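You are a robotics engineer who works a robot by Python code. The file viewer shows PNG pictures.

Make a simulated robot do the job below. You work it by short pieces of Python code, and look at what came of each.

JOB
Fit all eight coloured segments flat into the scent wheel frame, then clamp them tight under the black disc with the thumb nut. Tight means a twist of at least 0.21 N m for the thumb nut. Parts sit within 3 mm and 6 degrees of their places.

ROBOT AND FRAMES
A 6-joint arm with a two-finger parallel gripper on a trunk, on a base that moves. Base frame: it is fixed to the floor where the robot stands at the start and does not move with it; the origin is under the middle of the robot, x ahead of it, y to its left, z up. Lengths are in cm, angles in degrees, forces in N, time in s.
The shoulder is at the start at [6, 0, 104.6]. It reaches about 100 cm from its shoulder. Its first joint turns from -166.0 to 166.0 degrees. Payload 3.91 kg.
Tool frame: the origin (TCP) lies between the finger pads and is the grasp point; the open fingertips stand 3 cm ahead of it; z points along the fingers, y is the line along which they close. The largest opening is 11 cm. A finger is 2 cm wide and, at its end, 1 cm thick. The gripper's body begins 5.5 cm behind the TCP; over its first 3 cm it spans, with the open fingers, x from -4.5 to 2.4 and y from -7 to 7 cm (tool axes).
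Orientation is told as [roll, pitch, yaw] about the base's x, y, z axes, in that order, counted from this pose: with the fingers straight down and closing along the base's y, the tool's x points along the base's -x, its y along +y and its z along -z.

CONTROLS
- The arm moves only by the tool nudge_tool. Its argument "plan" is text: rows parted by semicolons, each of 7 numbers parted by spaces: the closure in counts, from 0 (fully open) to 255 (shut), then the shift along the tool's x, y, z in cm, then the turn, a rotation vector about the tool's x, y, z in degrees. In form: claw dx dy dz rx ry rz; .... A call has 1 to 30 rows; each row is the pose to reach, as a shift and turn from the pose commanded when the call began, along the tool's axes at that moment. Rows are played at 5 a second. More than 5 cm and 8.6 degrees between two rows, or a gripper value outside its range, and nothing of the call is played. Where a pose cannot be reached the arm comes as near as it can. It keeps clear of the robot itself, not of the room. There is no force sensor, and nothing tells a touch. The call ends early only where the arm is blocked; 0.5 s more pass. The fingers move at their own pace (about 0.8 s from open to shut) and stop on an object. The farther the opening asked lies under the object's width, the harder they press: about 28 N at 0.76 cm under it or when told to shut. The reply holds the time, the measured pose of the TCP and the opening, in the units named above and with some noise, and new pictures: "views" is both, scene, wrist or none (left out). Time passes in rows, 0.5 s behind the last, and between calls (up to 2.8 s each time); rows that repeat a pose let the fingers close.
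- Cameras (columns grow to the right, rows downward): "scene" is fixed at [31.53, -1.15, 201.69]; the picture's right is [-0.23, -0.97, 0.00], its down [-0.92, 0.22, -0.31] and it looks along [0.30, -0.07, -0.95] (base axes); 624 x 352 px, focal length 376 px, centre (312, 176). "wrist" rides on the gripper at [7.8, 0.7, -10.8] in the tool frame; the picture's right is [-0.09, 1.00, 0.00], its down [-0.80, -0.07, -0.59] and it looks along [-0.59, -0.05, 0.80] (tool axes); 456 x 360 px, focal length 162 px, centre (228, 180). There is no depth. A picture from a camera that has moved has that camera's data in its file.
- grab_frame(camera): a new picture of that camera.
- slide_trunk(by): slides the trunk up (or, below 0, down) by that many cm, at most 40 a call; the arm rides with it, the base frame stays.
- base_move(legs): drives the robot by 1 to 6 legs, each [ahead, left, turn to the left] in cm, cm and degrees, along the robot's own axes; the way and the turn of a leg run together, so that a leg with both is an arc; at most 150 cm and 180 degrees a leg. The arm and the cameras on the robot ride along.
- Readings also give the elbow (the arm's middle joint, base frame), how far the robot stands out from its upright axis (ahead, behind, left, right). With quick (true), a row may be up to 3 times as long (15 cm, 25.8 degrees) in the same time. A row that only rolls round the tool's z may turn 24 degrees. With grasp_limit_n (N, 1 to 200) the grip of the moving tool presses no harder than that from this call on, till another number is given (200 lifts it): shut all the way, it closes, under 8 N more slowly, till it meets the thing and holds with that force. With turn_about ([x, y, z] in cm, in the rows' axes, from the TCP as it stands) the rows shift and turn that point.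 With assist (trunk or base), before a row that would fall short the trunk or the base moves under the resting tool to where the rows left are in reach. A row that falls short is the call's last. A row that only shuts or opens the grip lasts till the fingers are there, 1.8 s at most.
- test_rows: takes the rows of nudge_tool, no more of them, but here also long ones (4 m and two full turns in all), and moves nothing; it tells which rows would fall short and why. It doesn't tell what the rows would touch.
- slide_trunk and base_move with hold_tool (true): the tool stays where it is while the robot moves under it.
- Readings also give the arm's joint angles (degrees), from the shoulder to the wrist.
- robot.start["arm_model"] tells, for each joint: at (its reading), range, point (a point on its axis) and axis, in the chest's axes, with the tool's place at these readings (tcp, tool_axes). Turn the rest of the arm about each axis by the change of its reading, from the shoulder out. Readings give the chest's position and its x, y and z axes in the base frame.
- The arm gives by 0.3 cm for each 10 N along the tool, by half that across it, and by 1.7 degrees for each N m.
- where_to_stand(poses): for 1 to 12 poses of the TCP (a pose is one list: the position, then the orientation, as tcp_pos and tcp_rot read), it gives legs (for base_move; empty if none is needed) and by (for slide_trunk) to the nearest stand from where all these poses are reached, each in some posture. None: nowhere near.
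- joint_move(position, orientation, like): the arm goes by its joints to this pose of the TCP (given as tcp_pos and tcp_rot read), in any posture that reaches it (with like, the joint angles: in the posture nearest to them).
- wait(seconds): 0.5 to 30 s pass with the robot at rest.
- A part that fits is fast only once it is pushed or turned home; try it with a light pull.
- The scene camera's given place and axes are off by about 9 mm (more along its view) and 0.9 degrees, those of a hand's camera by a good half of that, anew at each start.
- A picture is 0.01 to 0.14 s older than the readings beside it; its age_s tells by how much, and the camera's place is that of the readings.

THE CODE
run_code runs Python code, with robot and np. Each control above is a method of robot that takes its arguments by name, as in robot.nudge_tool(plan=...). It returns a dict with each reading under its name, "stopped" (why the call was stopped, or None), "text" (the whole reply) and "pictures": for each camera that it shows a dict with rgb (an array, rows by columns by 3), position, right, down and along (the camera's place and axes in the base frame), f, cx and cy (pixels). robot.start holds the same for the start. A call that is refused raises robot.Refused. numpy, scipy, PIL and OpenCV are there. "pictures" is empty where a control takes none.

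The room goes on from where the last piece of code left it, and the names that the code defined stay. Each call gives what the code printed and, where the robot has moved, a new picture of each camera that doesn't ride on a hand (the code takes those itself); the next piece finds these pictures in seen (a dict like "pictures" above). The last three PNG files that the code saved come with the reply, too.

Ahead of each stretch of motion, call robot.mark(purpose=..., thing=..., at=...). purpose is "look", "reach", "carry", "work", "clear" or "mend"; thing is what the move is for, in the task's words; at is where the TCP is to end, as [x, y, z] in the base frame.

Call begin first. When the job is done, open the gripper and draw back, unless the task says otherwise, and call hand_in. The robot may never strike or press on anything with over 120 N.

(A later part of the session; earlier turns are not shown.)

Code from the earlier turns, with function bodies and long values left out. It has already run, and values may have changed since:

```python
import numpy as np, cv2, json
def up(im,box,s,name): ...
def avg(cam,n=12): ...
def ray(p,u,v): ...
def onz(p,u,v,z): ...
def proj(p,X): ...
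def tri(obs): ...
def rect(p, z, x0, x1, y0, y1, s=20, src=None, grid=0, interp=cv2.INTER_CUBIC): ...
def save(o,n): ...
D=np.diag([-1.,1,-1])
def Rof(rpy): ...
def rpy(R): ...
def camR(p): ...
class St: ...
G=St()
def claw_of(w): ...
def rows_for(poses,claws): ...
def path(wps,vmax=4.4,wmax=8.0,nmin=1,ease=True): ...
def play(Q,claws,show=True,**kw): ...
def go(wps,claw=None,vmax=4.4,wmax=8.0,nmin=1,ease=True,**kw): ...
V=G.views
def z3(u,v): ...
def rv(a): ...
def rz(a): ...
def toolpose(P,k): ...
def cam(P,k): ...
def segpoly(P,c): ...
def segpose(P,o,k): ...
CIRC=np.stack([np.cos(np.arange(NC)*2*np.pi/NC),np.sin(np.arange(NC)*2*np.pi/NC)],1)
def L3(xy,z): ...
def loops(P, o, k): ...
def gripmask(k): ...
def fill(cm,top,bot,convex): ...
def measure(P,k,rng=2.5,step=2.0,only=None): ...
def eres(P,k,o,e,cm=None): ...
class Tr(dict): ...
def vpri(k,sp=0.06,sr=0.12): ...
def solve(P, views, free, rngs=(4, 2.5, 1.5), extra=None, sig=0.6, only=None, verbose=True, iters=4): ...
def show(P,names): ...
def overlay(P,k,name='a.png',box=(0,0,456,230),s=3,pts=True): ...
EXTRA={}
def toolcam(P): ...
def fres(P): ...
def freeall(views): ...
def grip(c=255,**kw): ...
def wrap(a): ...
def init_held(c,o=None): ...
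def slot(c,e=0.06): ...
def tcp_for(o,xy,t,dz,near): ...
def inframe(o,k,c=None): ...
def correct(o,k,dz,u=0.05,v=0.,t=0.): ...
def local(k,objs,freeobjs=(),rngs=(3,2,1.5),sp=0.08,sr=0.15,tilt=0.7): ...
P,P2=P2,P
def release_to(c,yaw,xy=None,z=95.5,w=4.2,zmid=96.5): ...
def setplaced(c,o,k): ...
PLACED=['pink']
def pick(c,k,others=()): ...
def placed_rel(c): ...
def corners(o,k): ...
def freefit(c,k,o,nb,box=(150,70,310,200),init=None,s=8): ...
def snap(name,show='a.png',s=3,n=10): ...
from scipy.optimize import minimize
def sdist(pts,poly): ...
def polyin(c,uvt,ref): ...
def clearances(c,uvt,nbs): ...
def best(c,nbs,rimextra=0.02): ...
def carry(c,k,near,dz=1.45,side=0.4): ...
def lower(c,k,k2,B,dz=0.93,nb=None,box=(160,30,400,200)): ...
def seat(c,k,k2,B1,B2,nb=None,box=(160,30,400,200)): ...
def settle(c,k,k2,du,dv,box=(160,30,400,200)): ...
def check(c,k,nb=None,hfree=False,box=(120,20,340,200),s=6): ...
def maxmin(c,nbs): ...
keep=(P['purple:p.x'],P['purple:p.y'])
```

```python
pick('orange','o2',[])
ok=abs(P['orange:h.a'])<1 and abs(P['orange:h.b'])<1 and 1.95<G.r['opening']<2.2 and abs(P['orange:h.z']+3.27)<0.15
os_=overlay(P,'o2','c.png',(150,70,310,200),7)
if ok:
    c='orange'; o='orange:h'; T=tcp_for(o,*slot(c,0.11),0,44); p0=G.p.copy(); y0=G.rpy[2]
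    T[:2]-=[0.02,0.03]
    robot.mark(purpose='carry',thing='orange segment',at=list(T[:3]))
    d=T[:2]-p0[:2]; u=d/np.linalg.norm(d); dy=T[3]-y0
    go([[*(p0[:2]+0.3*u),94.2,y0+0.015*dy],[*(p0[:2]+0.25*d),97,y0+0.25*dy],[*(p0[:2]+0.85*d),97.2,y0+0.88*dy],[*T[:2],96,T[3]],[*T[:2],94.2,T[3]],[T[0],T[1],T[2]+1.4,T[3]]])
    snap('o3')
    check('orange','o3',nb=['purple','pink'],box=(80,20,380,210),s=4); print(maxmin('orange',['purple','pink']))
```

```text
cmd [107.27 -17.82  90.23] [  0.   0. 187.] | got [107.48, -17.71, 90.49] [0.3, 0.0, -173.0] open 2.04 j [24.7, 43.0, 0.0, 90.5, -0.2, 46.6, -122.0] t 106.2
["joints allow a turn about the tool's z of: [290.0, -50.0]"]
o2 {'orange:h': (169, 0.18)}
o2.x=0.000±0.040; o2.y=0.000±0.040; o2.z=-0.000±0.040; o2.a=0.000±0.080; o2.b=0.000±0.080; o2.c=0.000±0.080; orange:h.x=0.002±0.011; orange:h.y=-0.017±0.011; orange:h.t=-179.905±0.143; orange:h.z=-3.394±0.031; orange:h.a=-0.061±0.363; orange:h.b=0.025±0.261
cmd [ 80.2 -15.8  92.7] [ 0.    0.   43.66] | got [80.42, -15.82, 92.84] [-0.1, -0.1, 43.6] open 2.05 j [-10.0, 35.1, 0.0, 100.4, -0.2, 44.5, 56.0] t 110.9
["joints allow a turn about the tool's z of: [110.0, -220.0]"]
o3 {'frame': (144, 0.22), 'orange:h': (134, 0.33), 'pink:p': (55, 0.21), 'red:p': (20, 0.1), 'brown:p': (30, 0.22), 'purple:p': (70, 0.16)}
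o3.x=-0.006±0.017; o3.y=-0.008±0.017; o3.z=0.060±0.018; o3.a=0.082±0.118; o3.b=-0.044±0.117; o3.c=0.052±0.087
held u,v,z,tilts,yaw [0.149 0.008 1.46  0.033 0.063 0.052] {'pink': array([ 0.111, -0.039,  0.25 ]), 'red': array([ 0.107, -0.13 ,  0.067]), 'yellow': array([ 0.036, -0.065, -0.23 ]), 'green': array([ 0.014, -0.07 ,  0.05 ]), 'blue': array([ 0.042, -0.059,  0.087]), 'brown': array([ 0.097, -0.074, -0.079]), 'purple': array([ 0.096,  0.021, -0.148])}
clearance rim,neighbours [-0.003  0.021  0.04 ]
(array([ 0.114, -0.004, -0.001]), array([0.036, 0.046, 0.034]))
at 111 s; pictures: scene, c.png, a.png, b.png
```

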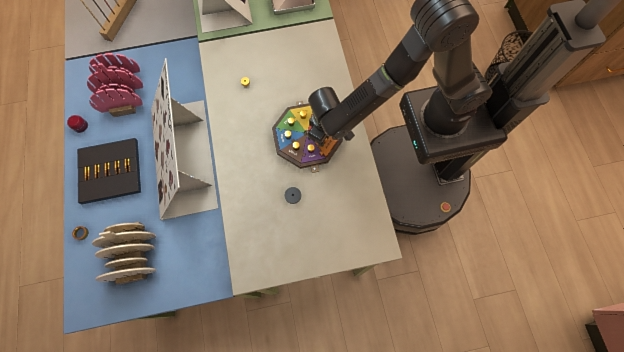

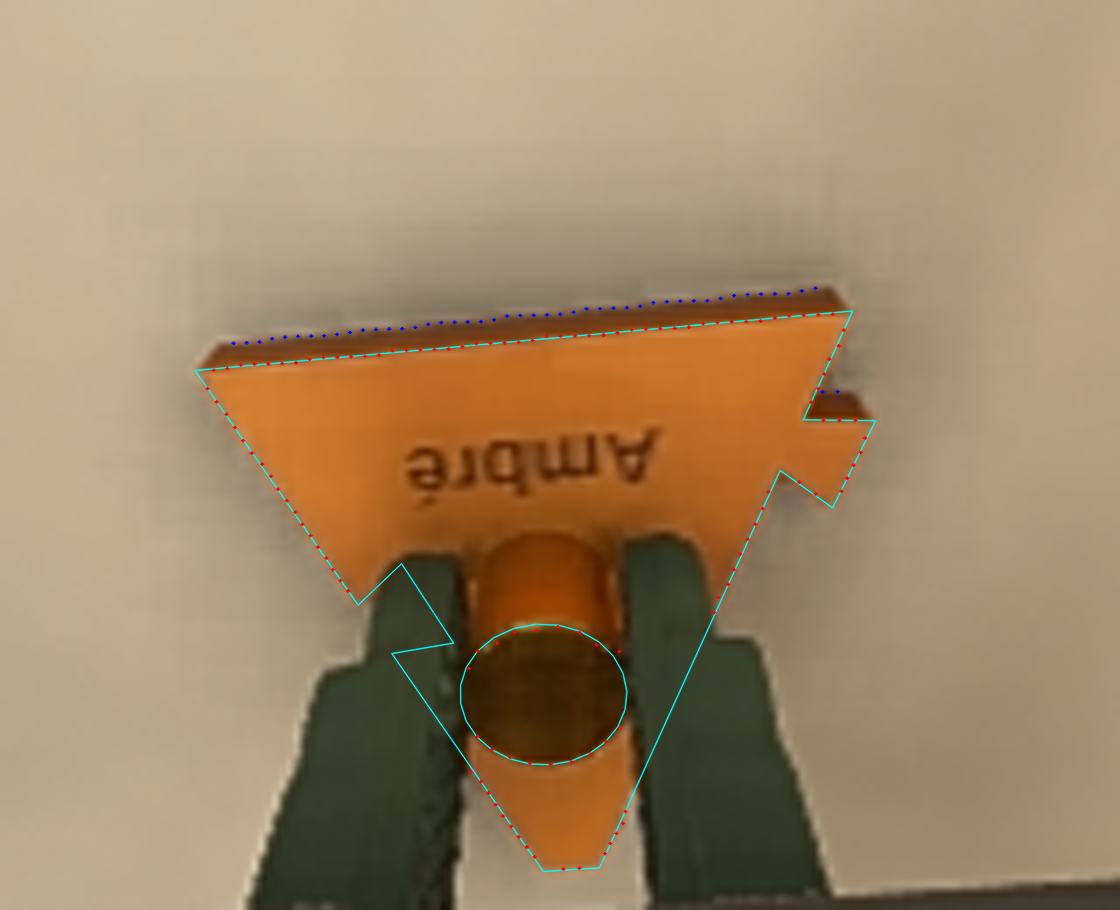

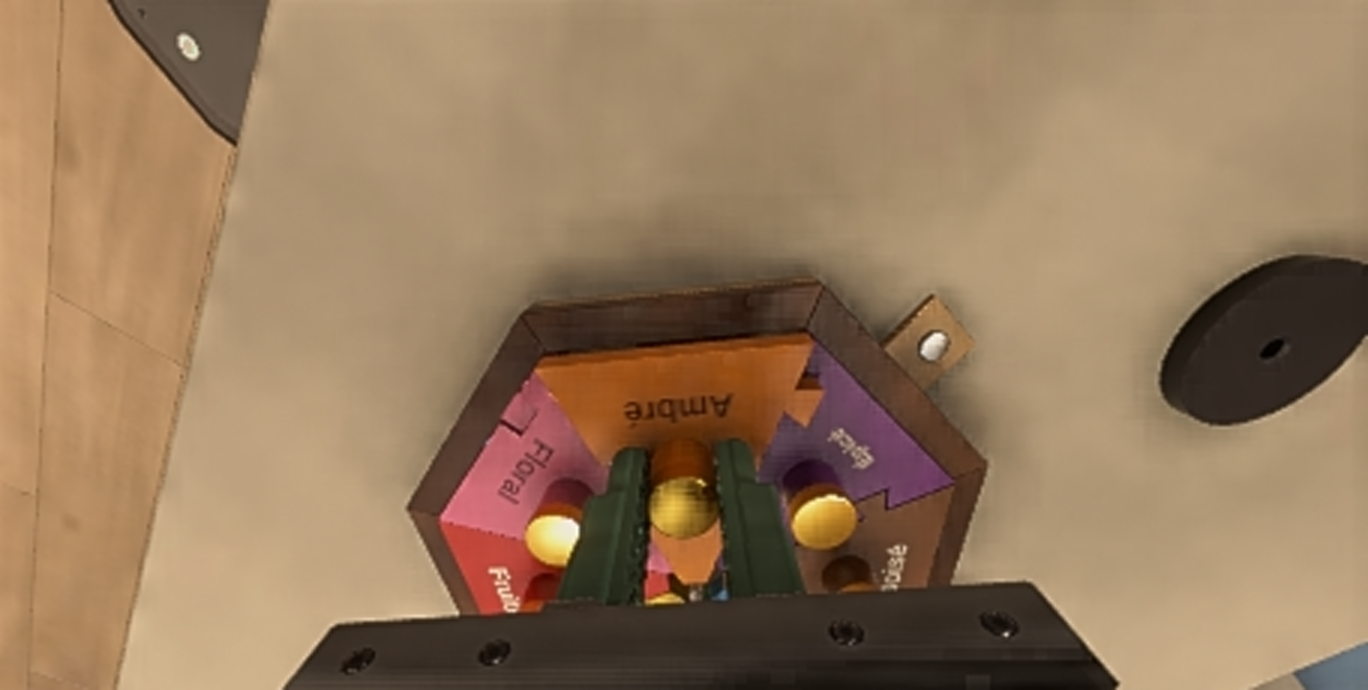

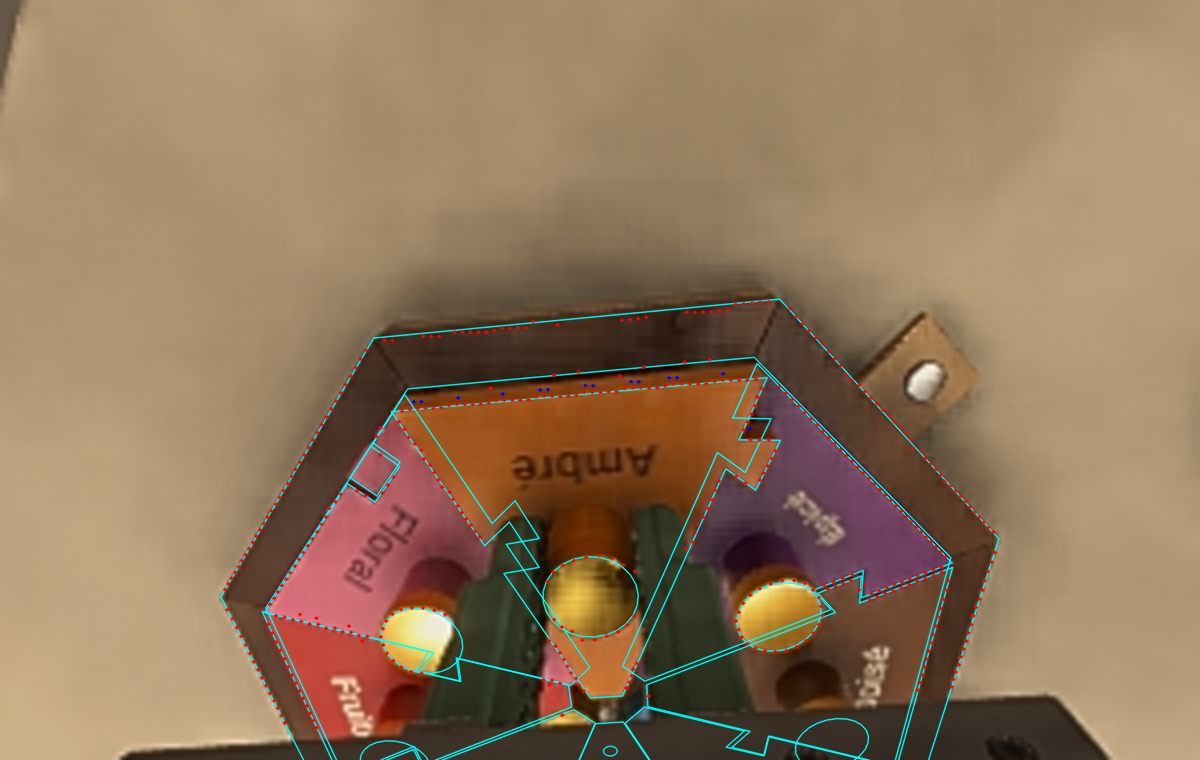

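```python
lower('orange','o3','o4',(0.115,0.0,0.0),dz=0.88,nb=['purple','pink'],box=(120,70,350,210))
```

```text
cmd [ 80.22 -15.77  92.12] [ 0.    0.   43.61] | got [80.43, -15.75, 92.32] [-0.1, -0.1, 43.6] open 2.05 j [-9.9, 35.8, 0.0, 100.5, -0.2, 43.7, 55.8] t 112.5
["joints allow a turn about the tool's z of: [110.0, -220.0]"]
o4 {'frame': (139, 0.27), 'orange:h': (153, 0.35), 'pink:p': (59, 0.18), 'red:p': (15, 0.04), 'brown:p': (29, 0.14), 'purple:p': (72, 0.15)}
o4.x=0.016±0.016; o4.y=0.026±0.016; o4.z=0.103±0.018; o4.a=0.076±0.119; o4.b=-0.061±0.116; o4.c=0.112±0.086
held u,v,z,tilts,yaw [ 0.076 -0.008  0.923  0.048  0.071  0.06 ] {'pink': array([ 0.106, -0.036,  0.201]), 'red': array([ 0.105, -0.126,  0.058]), 'yellow': array([ 0.036, -0.065, -0.23 ]), 'green': array([ 0.014, -0.07 ,  0.05 ]), 'blue': array([ 0.042, -0.059,  0.087]), 'brown': array([ 0.096, -0.093, -0.12 ]), 'purple': array([ 0.103,  0.019, -0.085])}
clearance rim,neighbours [0.07  0.032 0.009]
at 113 s; pictures: scene, b.png
```

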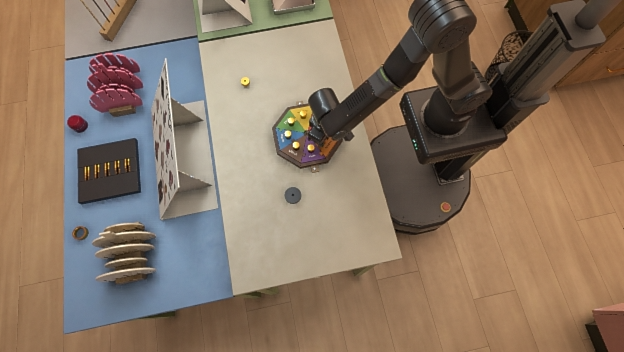

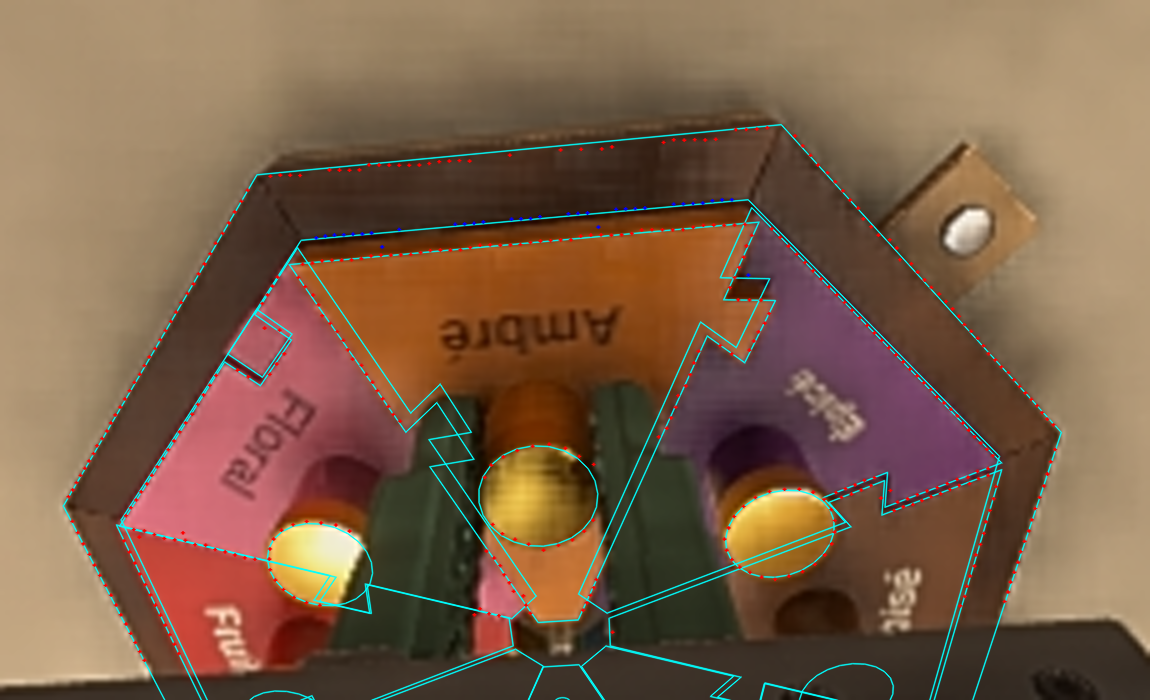

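```python
seat('orange','o4','o5',(0.076,-0.008,0.06),(0.085,-0.008,0.06),nb=['purple','pink'],box=(120,70,350,210))
```

```text
cmd [ 80.22 -15.78  91.1 ] [ 0.    0.   43.61] | got [80.3, -15.84, 91.52] [0.0, -0.1, 43.6] open 2.05 j [-9.9, 36.9, 0.0, 100.8, -0.1, 42.2, 55.7] t 113.5
["joints allow a turn about the tool's z of: [110.0, -220.0]"]
o5 {'frame': (142, 0.25), 'orange:h': (161, 0.48), 'pink:p': (89, 0.12), 'red:p': (15, 0.06), 'brown:p': (26, 0.1), 'purple:p': (66, 0.54)}
o5.x=-0.012±0.013; o5.y=0.055±0.014; o5.z=0.228±0.017; o5.a=0.165±0.115; o5.b=-0.022±0.112; o5.c=0.136±0.083
held u,v,z,tilts,yaw [ 0.083 -0.054  0.025 -0.043  0.105  0.084] {'pink': array([ 0.104, -0.009,  0.032]), 'red': array([ 0.108, -0.128,  0.058]), 'yellow': array([ 0.036, -0.065, -0.23 ]), 'green': array([ 0.014, -0.07 ,  0.05 ]), 'blue': array([ 0.042, -0.059,  0.087]), 'brown': array([ 0.095, -0.095, -0.113]), 'purple': array([ 0.131, -0.018, -0.033])}
clearance rim,neighbours [ 0.053  0.039 -0.   ]
at 114 s; pictures: scene, b.png
```

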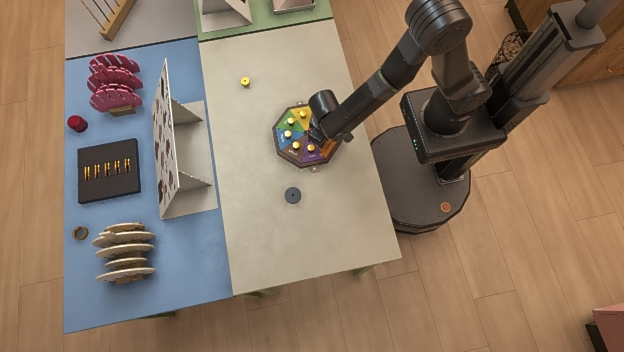

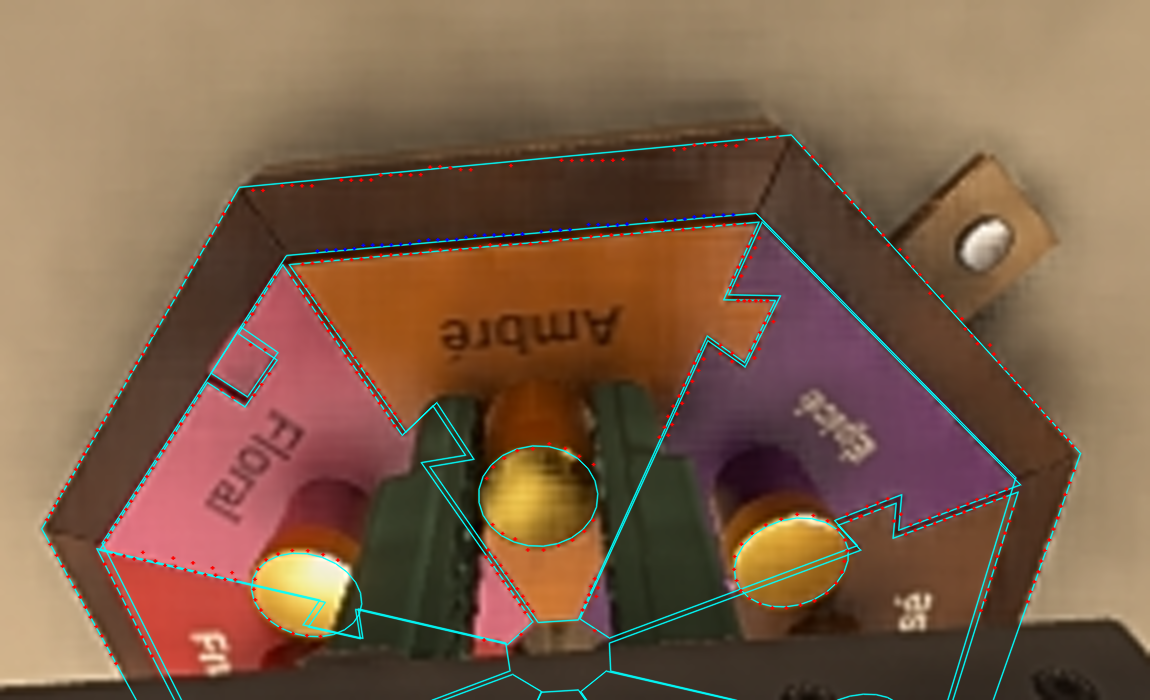

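```python
setplaced('orange','orange:h','o5'); PLACED.append('orange')
C={k:cam(P,k) for k in V if k!='v0'}
print('disc hole',tri([(C['b1'],231/3,350/3),(C['p3'],300/3,495/3),(C['o3'],1274/3,348/3)]))
print('nut hole',tri([(C['r1'],404/3,348/3),(C['n1'],1028/3,362/3),(C['o1'],58/3,318/3)]))
def crop(k,X,half=24,s=10):
    u,v=proj(C[k],np.array(X)); u=int(np.clip(u,half,456-half)); v=int(np.clip(v,half,360-half))
    return cv2.resize(V[k]['rgb'][v-half:v+half,u-half:u+half],None,fx=s,fy=s,interpolation=cv2.INTER_CUBIC)
N=[108.5,5.3,87]
save(np.vstack([np.hstack([crop(k,N,30,7) for k in ('r1','r2','n1')]),np.hstack([crop(k,N,30,7) for k in ('n2','o1','o2')])]),'a.png')
Dd=[65.5,-2.2,86.3]
save(np.vstack([np.hstack([crop(k,Dd,42,5) for k in ('b1','b2','p3')]),np.hstack([crop(k,Dd,42,5) for k in ('p5','o3','p1')])]),'b.png')
Pp=[P['F.x'],P['F.y'],89]
save(np.vstack([np.hstack([crop(k,Pp,28,7) for k in ('v3','v8','r5')]),np.hstack([crop(k,Pp,28,7) for k in ('y8','b5','p5')])]),'c.png')
```

```text
disc hole (array([65.40971378, -2.1636941 , 86.69899389]), [array([0.5, 0.6]), array([0.5, 0. ]), array([-0.3,  0.8])])
nut hole (array([109.96408974,   5.39567901,  87.3414471 ]), [array([ 1. , -0.3]), array([1.1, 0.6]), array([ 0.4, -0.2])])
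at 114 s; pictures: a.png, b.png, c.png
```

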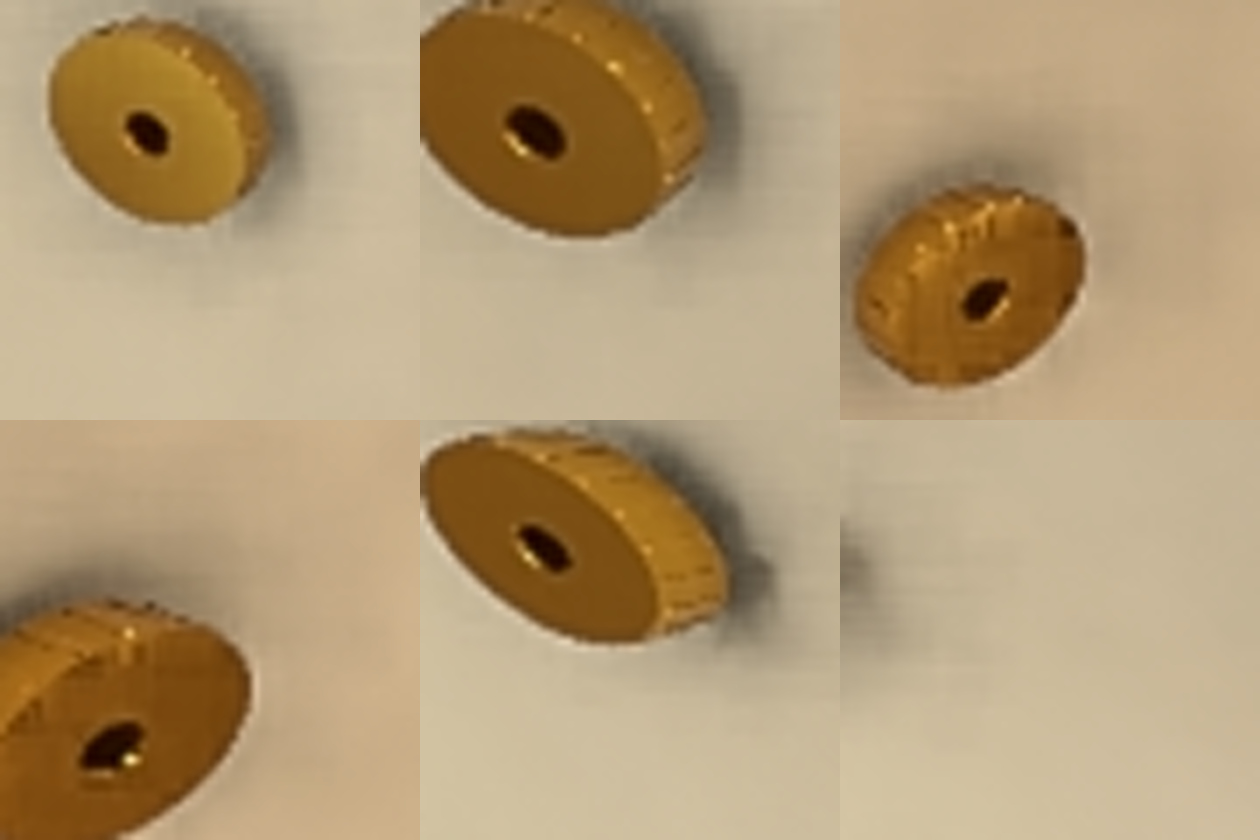

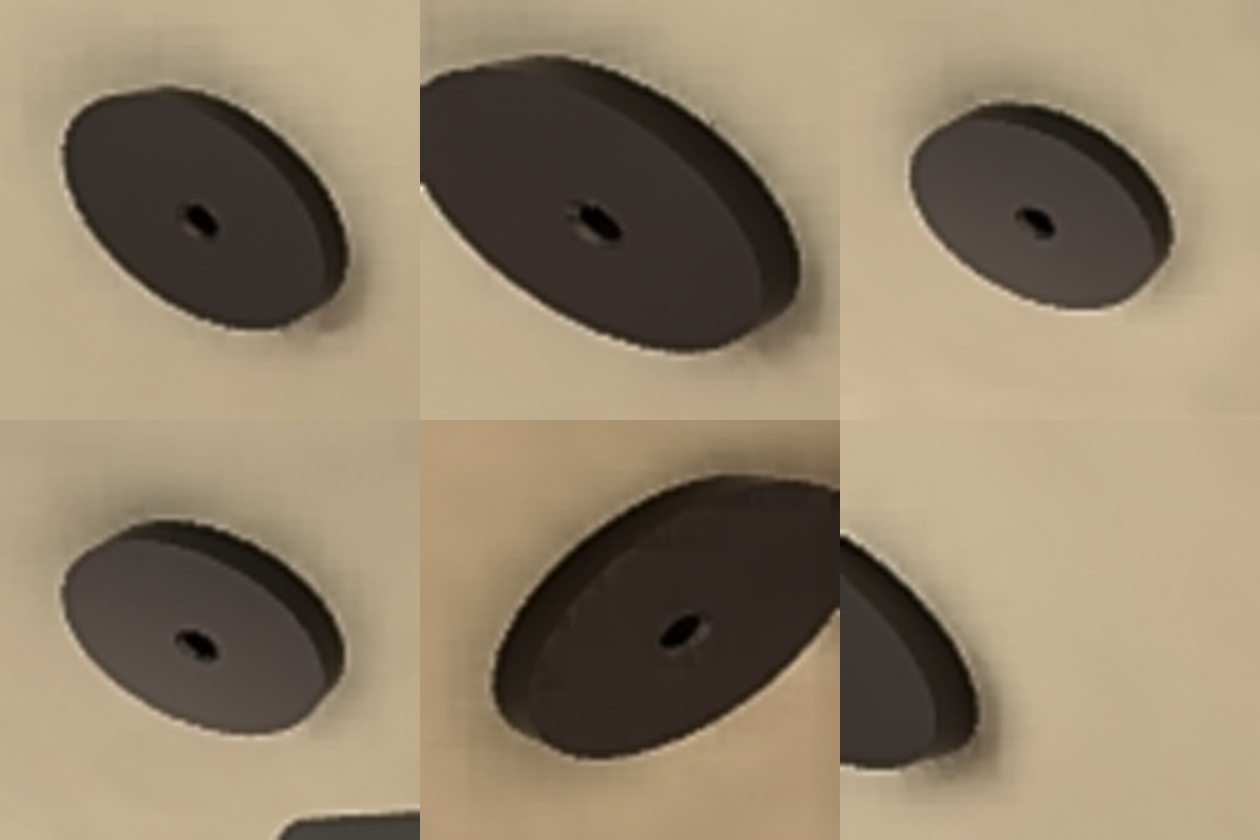

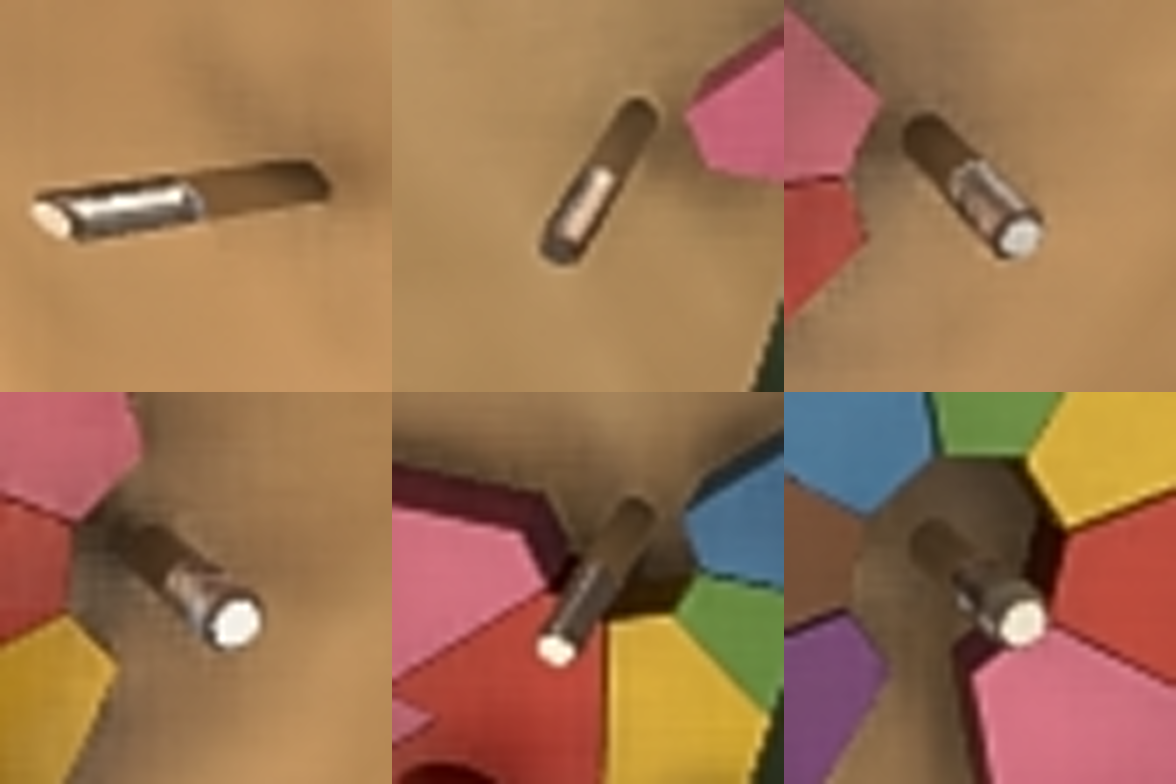

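```python
def roundpose(P,o,k):
    c,st=o.split(':')
    if st[0]=='h':
        t,R=toolpose(P,k); Rh=R@D
        return t+Rh@[P[o+'.x'],P[o+'.y'],P[o+'.z']], Rh@rv([P.get(o+'.a',0),P.get(o+'.b',0),0])
    return np.array([P[o+'.x'],P[o+'.y'],P[o+'.z']]), rv([P.get(o+'.a',0),P.get(o+'.b',0),0])
def roundloops(P,o,k):
    c=o.split(':')[0]; t,R=roundpose(P,o,k); W=lambda a:a@R.T+t
    return [('wheel',W(L3(CIRC*P[c+'.r'],0)),W(L3(CIRC*P[c+'.r'],-P[c+'.h']))),('hole',W(L3(CIRC[::-1]*P[c+'.ri'],0)),W(L3(CIRC[::-1]*P[c+'.ri'],-0.01)))]
EXTRA.update(disc=roundloops,nut=roundloops)
P.update({'disc.r':2.55,'disc.h':0.85,'disc.ri':0.35,'nut.r':1.55,'nut.h':1.0,'nut.ri':0.33,'disc:t.x':65.41,'disc:t.y':-2.16,'disc:t.z':86.68,'nut:t.x':109.96,'nut:t.y':5.4,'nut:t.z':87.34})
dv=['b1','b2','p3','p4','p5','o3','o4']; nv=['r1','r2','n1','n2','o1']
for k in dv:
    if 'disc:t' not in V[k]['objs']: V[k]['objs']=V[k]['objs']+['disc:t']
for k in nv:
    if 'nut:t' not in V[k]['objs']: V[k]['objs']=V[k]['objs']+['nut:t']
fr={n:(None,0.3) for n in P if n.startswith('disc') or n.startswith('nut')}
for k in dv+nv: fr.update({k+'.'+a:(None,0.04 if a in 'xyz' else 0.1) for a in 'xyzabc'})
solve(P,dv+nv,fr,rngs=(4,3,2,1.5),only=['disc:t','nut:t']); show(P,[n for n in fr if n[:3] in('dis','nut')]+['zt','zf','zp'])
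def ocrop(k,X,half,s):
    u,v=proj(cam(P,k),np.array(X)); u=int(np.clip(u,half,456-half)); v=int(np.clip(v,half,360-half))
    return overlay(P,k,None,(u-half,v-half,u+half,v+half),s)
save(np.vstack([np.hstack([ocrop(k,[110,5.4,87],30,7) for k in ('r1','r2','o1')]),np.hstack([ocrop(k,Dd,42,5) for k in ('b1','p5','o3')])]),'a.png')
```

```text
b1 {'disc:t': (57, 0.31)}
b2 {'disc:t': (52, 0.48)}
p3 {'disc:t': (57, 0.38)}
p4 {'disc:t': (57, 0.39)}
p5 {'disc:t': (57, 0.44)}
o3 {'disc:t': (50, 0.25)}
o4 {'disc:t': (48, 0.2)}
r1 {'nut:t': (54, 0.28)}
r2 {'nut:t': (56, 0.58)}
n1 {'nut:t': (57, 0.73)}
n2 {'nut:t': (52, 0.3)}
o1 {'nut:t': (50, 0.25)}
disc.r=2.706±0.017; disc.h=0.853±0.039; disc.ri=0.312±0.012; nut.r=1.509±0.019; nut.h=1.199±0.101; nut.ri=0.319±0.013; disc:t.x=65.403±0.033; disc:t.y=-2.199±0.035; disc:t.z=86.684±0.042; nut:t.x=109.963±0.032; nut:t.y=5.396±0.108; nut:t.z=87.366±0.125; zt=85.807; zf=86.792; zp=90.323
at 114 s; pictures: a.png
```

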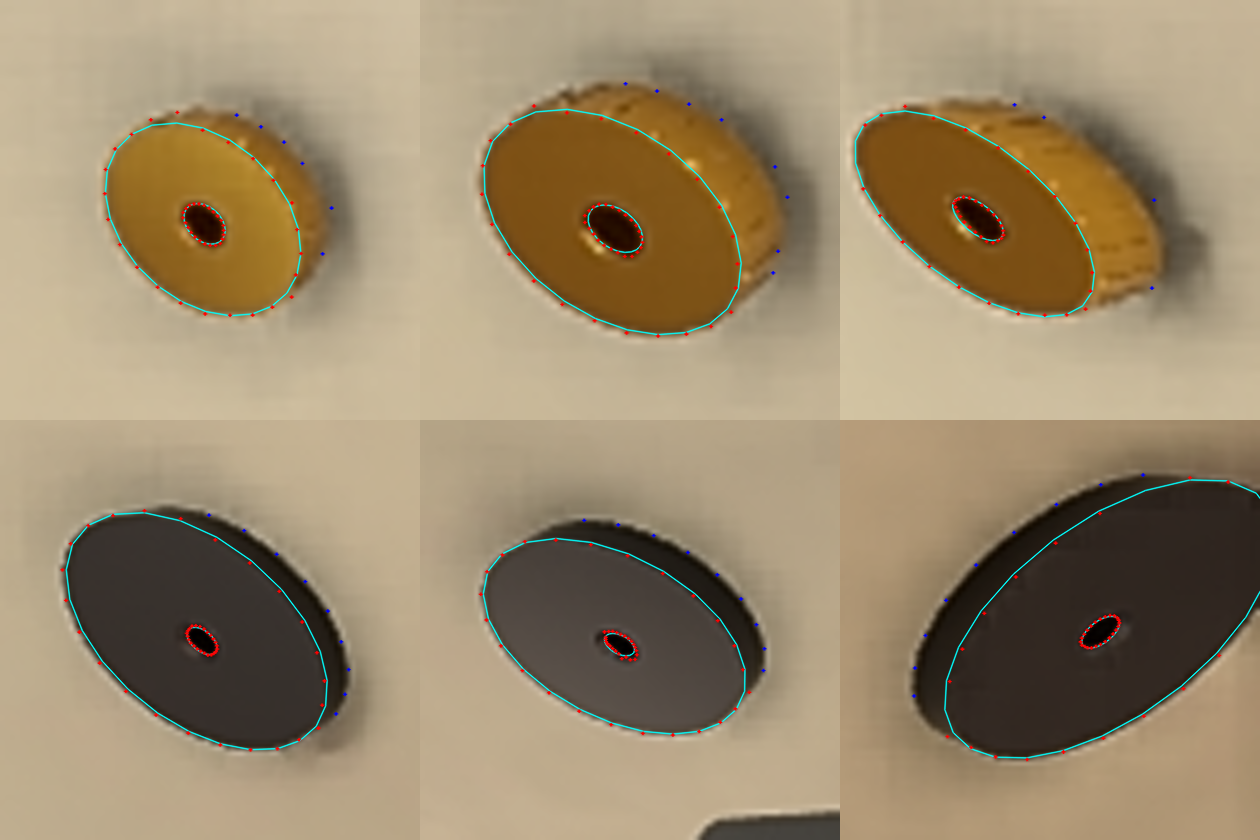

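```python
release_to('black disc',66.25,xy=(P['disc:t.x'],P['disc:t.y']),z=93.5,w=7.2,zmid=96)
snap('d1')
V['d1']['objs']=['disc:t']
fr=vpri('d1',0.02,0.05); fr.update({'disc:t.x':(None,.3),'disc:t.y':(None,.3),'disc.r':(None,.03),'disc.ri':(None,.05)})
solve(P,['d1'],fr,rngs=(3,2,1.5)); show(P,fr)
overlay(P,'d1','b.png',(170,90,290,190),8)
```

```text
["joints allow a turn about the tool's z of: [110.0, -220.0]"]
cmd [65.4 -2.2 93.5] [ 0.    0.   66.25] | got [65.43, -2.29, 93.59] [0.0, -0.2, 66.0] open 7.26 j [-22.2, 49.1, 0.0, 70.7, -0.1, 60.0, 45.6] t 116.5
["joints allow a turn about the tool's z of: [120.0, -210.0]"]
d1 {'disc:t': (46, 0.66)}
d1.x=-0.001±0.020; d1.y=0.000±0.020; d1.z=-0.001±0.020; d1.a=-0.000±0.050; d1.b=0.001±0.050; d1.c=-0.000±0.050; disc:t.x=65.532±0.047; disc:t.y=-2.201±0.054; disc.r=2.713±0.024; disc.ri=0.291±0.036
at 117 s; pictures: scene, a.png, b.png
```

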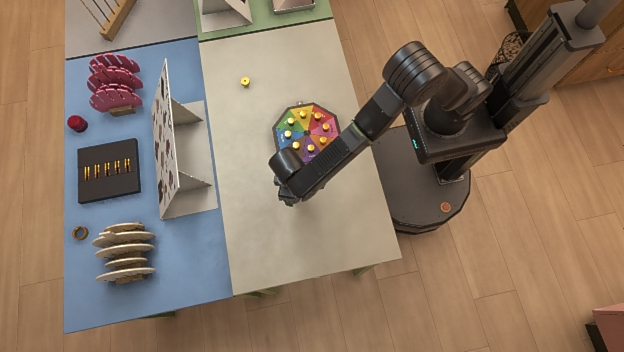

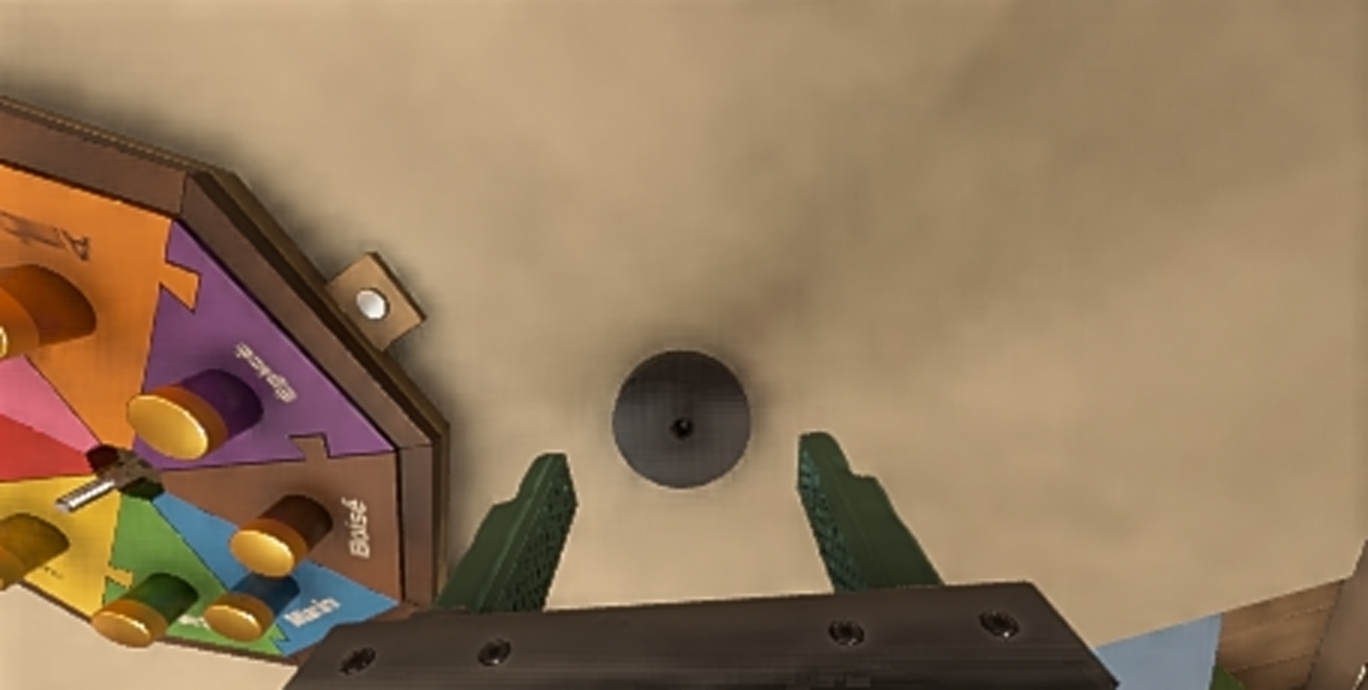

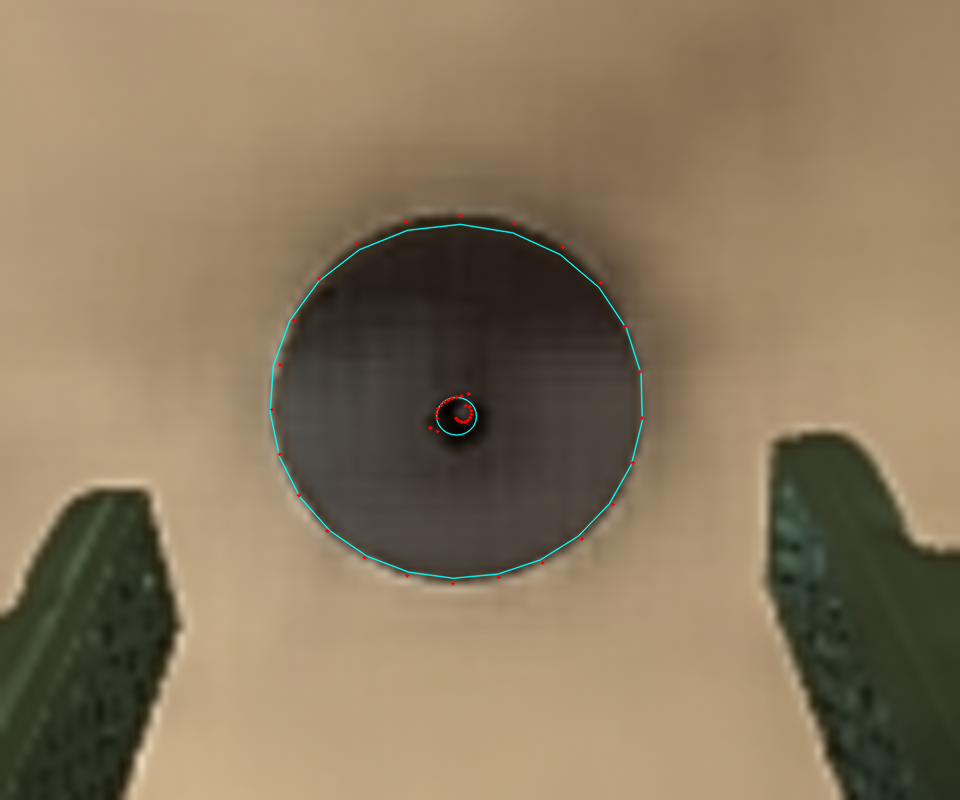

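```python
x,y=65.52,-2.14; zg=P['zt']+0.17+P['ztip']
robot.mark(purpose='reach',thing='black disc',at=[x,y,zg])
Q=path([[x,y,91.5,66.25],[x,y,zg,66.25]],vmax=2.0)
play(np.vstack([Q,Q[-1]]),[claw_of(7.2)]*len(Q)+[255])
p=snap('d2',None); up(p['rgb'],(160,90,300,210),8,'a.png')
P.update({'disc:h.x':0.,'disc:h.y':0.,'disc:h.z':86.69-zg,'disc:h.a':0.,'disc:h.b':0.})
V['d2']['objs']=['disc:h']; G.E={}; overlay(P,'d2','b.png',(160,90,300,210),8)
```

```text
cmd [65.52 -2.14 89.02] [ 0.    0.   66.25] | got [65.59, -2.18, 89.16] [-0.1, -0.2, 66.0] open 5.2 j [-22.0, 53.0, 0.0, 71.8, -0.1, 55.1, 45.5] t 118.8
["joints allow a turn about the tool's z of: [120.0, -210.0]"]
at 119 s; pictures: scene, a.png, b.png
```

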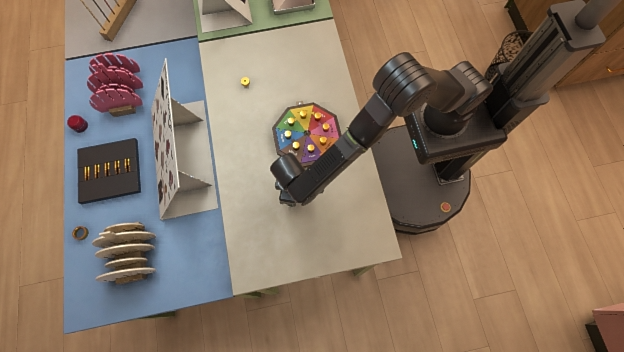

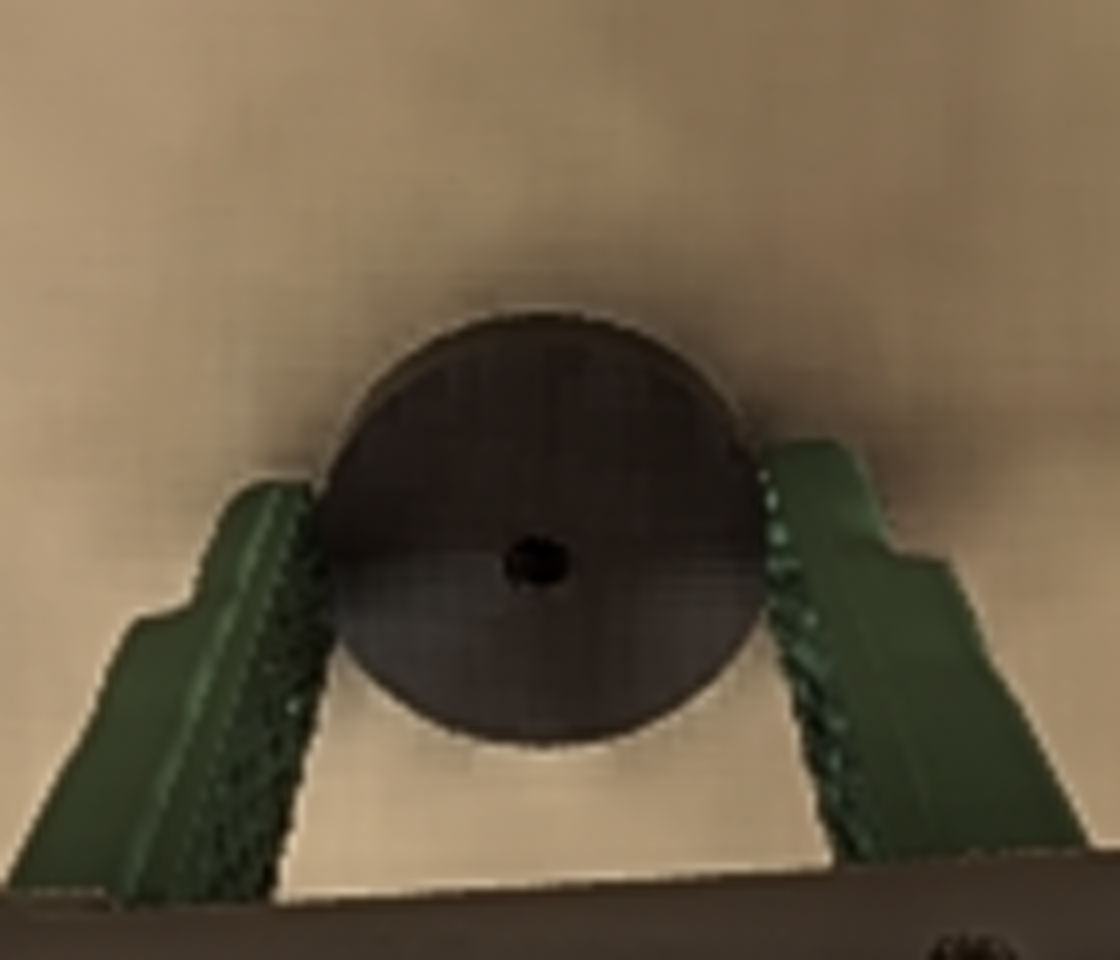

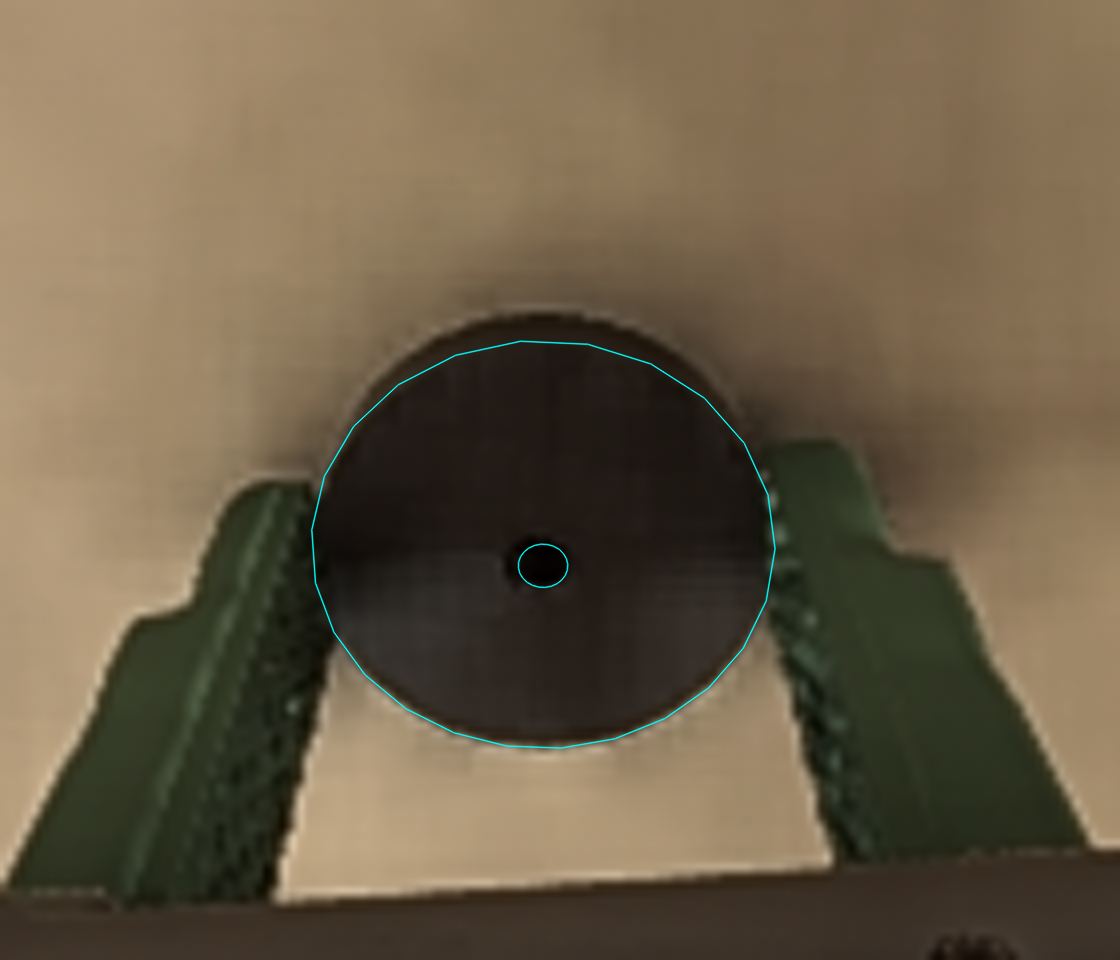

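```python
fr={'disc:h.x':(0,.3),'disc:h.y':(0,.05),'disc:h.z':(None,.05)}; P['disc.ri']=0.35
solve(P,['d2'],fr,rngs=(2,1.5)); show(P,fr)
yaw=111.25; q=np.array([P['F.x'],P['F.y'],0])-rz(yaw)@[P['disc:h.x'],P['disc:h.y'],0]-[0.04,0.02,0]
zseat=P['zf']+P['th']+(zg-P['zt']); zh=P['zp']+0.4+(zg-P['zt'])
robot.mark(purpose='carry',thing='black disc',at=[q[0],q[1],zseat])
p0=G.p.copy(); d=q[:2]-p0[:2]
go([[*(p0[:2]+0.03*d),92.2,68],[*(p0[:2]+0.3*d),95.4,80],[*(p0[:2]+0.85*d),95.6,106],[*q[:2],zh+0.7,yaw],[*q[:2],zh,yaw]],vmax=3.8)
snap('d3')
def wheelfit(k,held=None,box=(60,0,400,210),s=4,free=False,sp=0.12):
    V[k]['objs']=['frame']+[x+':p' for x in PLACED]+(held or []); fr=vpri(k,sp,0.15)
    for x in PLACED:
        o=x+':p'; fr.update({o+'.x':(None,.04),o+'.y':(None,.04),o+'.t':(None,.3)})
    if free: fr.update(free)
    solve(P,[k],fr,rngs=(3,2,1.5)); show(P,list(vpri(k))+list(free or []))
    for o in held or []:
        t,R=roundpose(P,o,k); print(o,'top centre rel. post axis',(t-[P['F.x'],P['F.y'],0]).round(3))
    overlay(P,k,'b.png',box,s)
wheelfit('d3',['disc:h'],free={'disc:h.x':(None,.05),'disc:h.y':(None,.03)})
```

```text
d2 {'disc:h': (44, 0.44)}
disc:h.x=-0.029±0.042; disc:h.y=-0.025±0.031; disc:h.z=-2.332±0.048
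cmd [ 84.79 -11.36  93.93] [  0.     0.   111.25] | got [85.01, -11.52, 94.17] [0.1, 0.0, 111.1] open 5.2 j [-3.3, 37.9, 0.0, 91.9, -0.1, 50.1, -18.2] t 121.1
["joints allow a turn about the tool's z of: [190.0, -150.0]"]
d3 {'frame': (232, 0.11), 'pink:p': (195, 0.13), 'red:p': (131, 0.18), 'yellow:p': (142, 0.15), 'green:p': (51, 0.57), 'blue:p': (18, 0.4), 'brown:p': (16, 0.84), 'purple:p': (54, 0.11), 'orange:p': (153, 0.16), 'disc:h': (40, 0.9)}
d3.x=0.112±0.016; d3.y=-0.005±0.014; d3.z=0.047±0.009; d3.a=0.080±0.087; d3.b=0.085±0.078; d3.c=-0.128±0.057; disc:h.x=-0.026±0.030; disc:h.y=-0.022±0.027
disc:h top centre rel. post axis [ 0.065 -0.021 91.649]
at 121 s; pictures: scene, a.png, b.png
```

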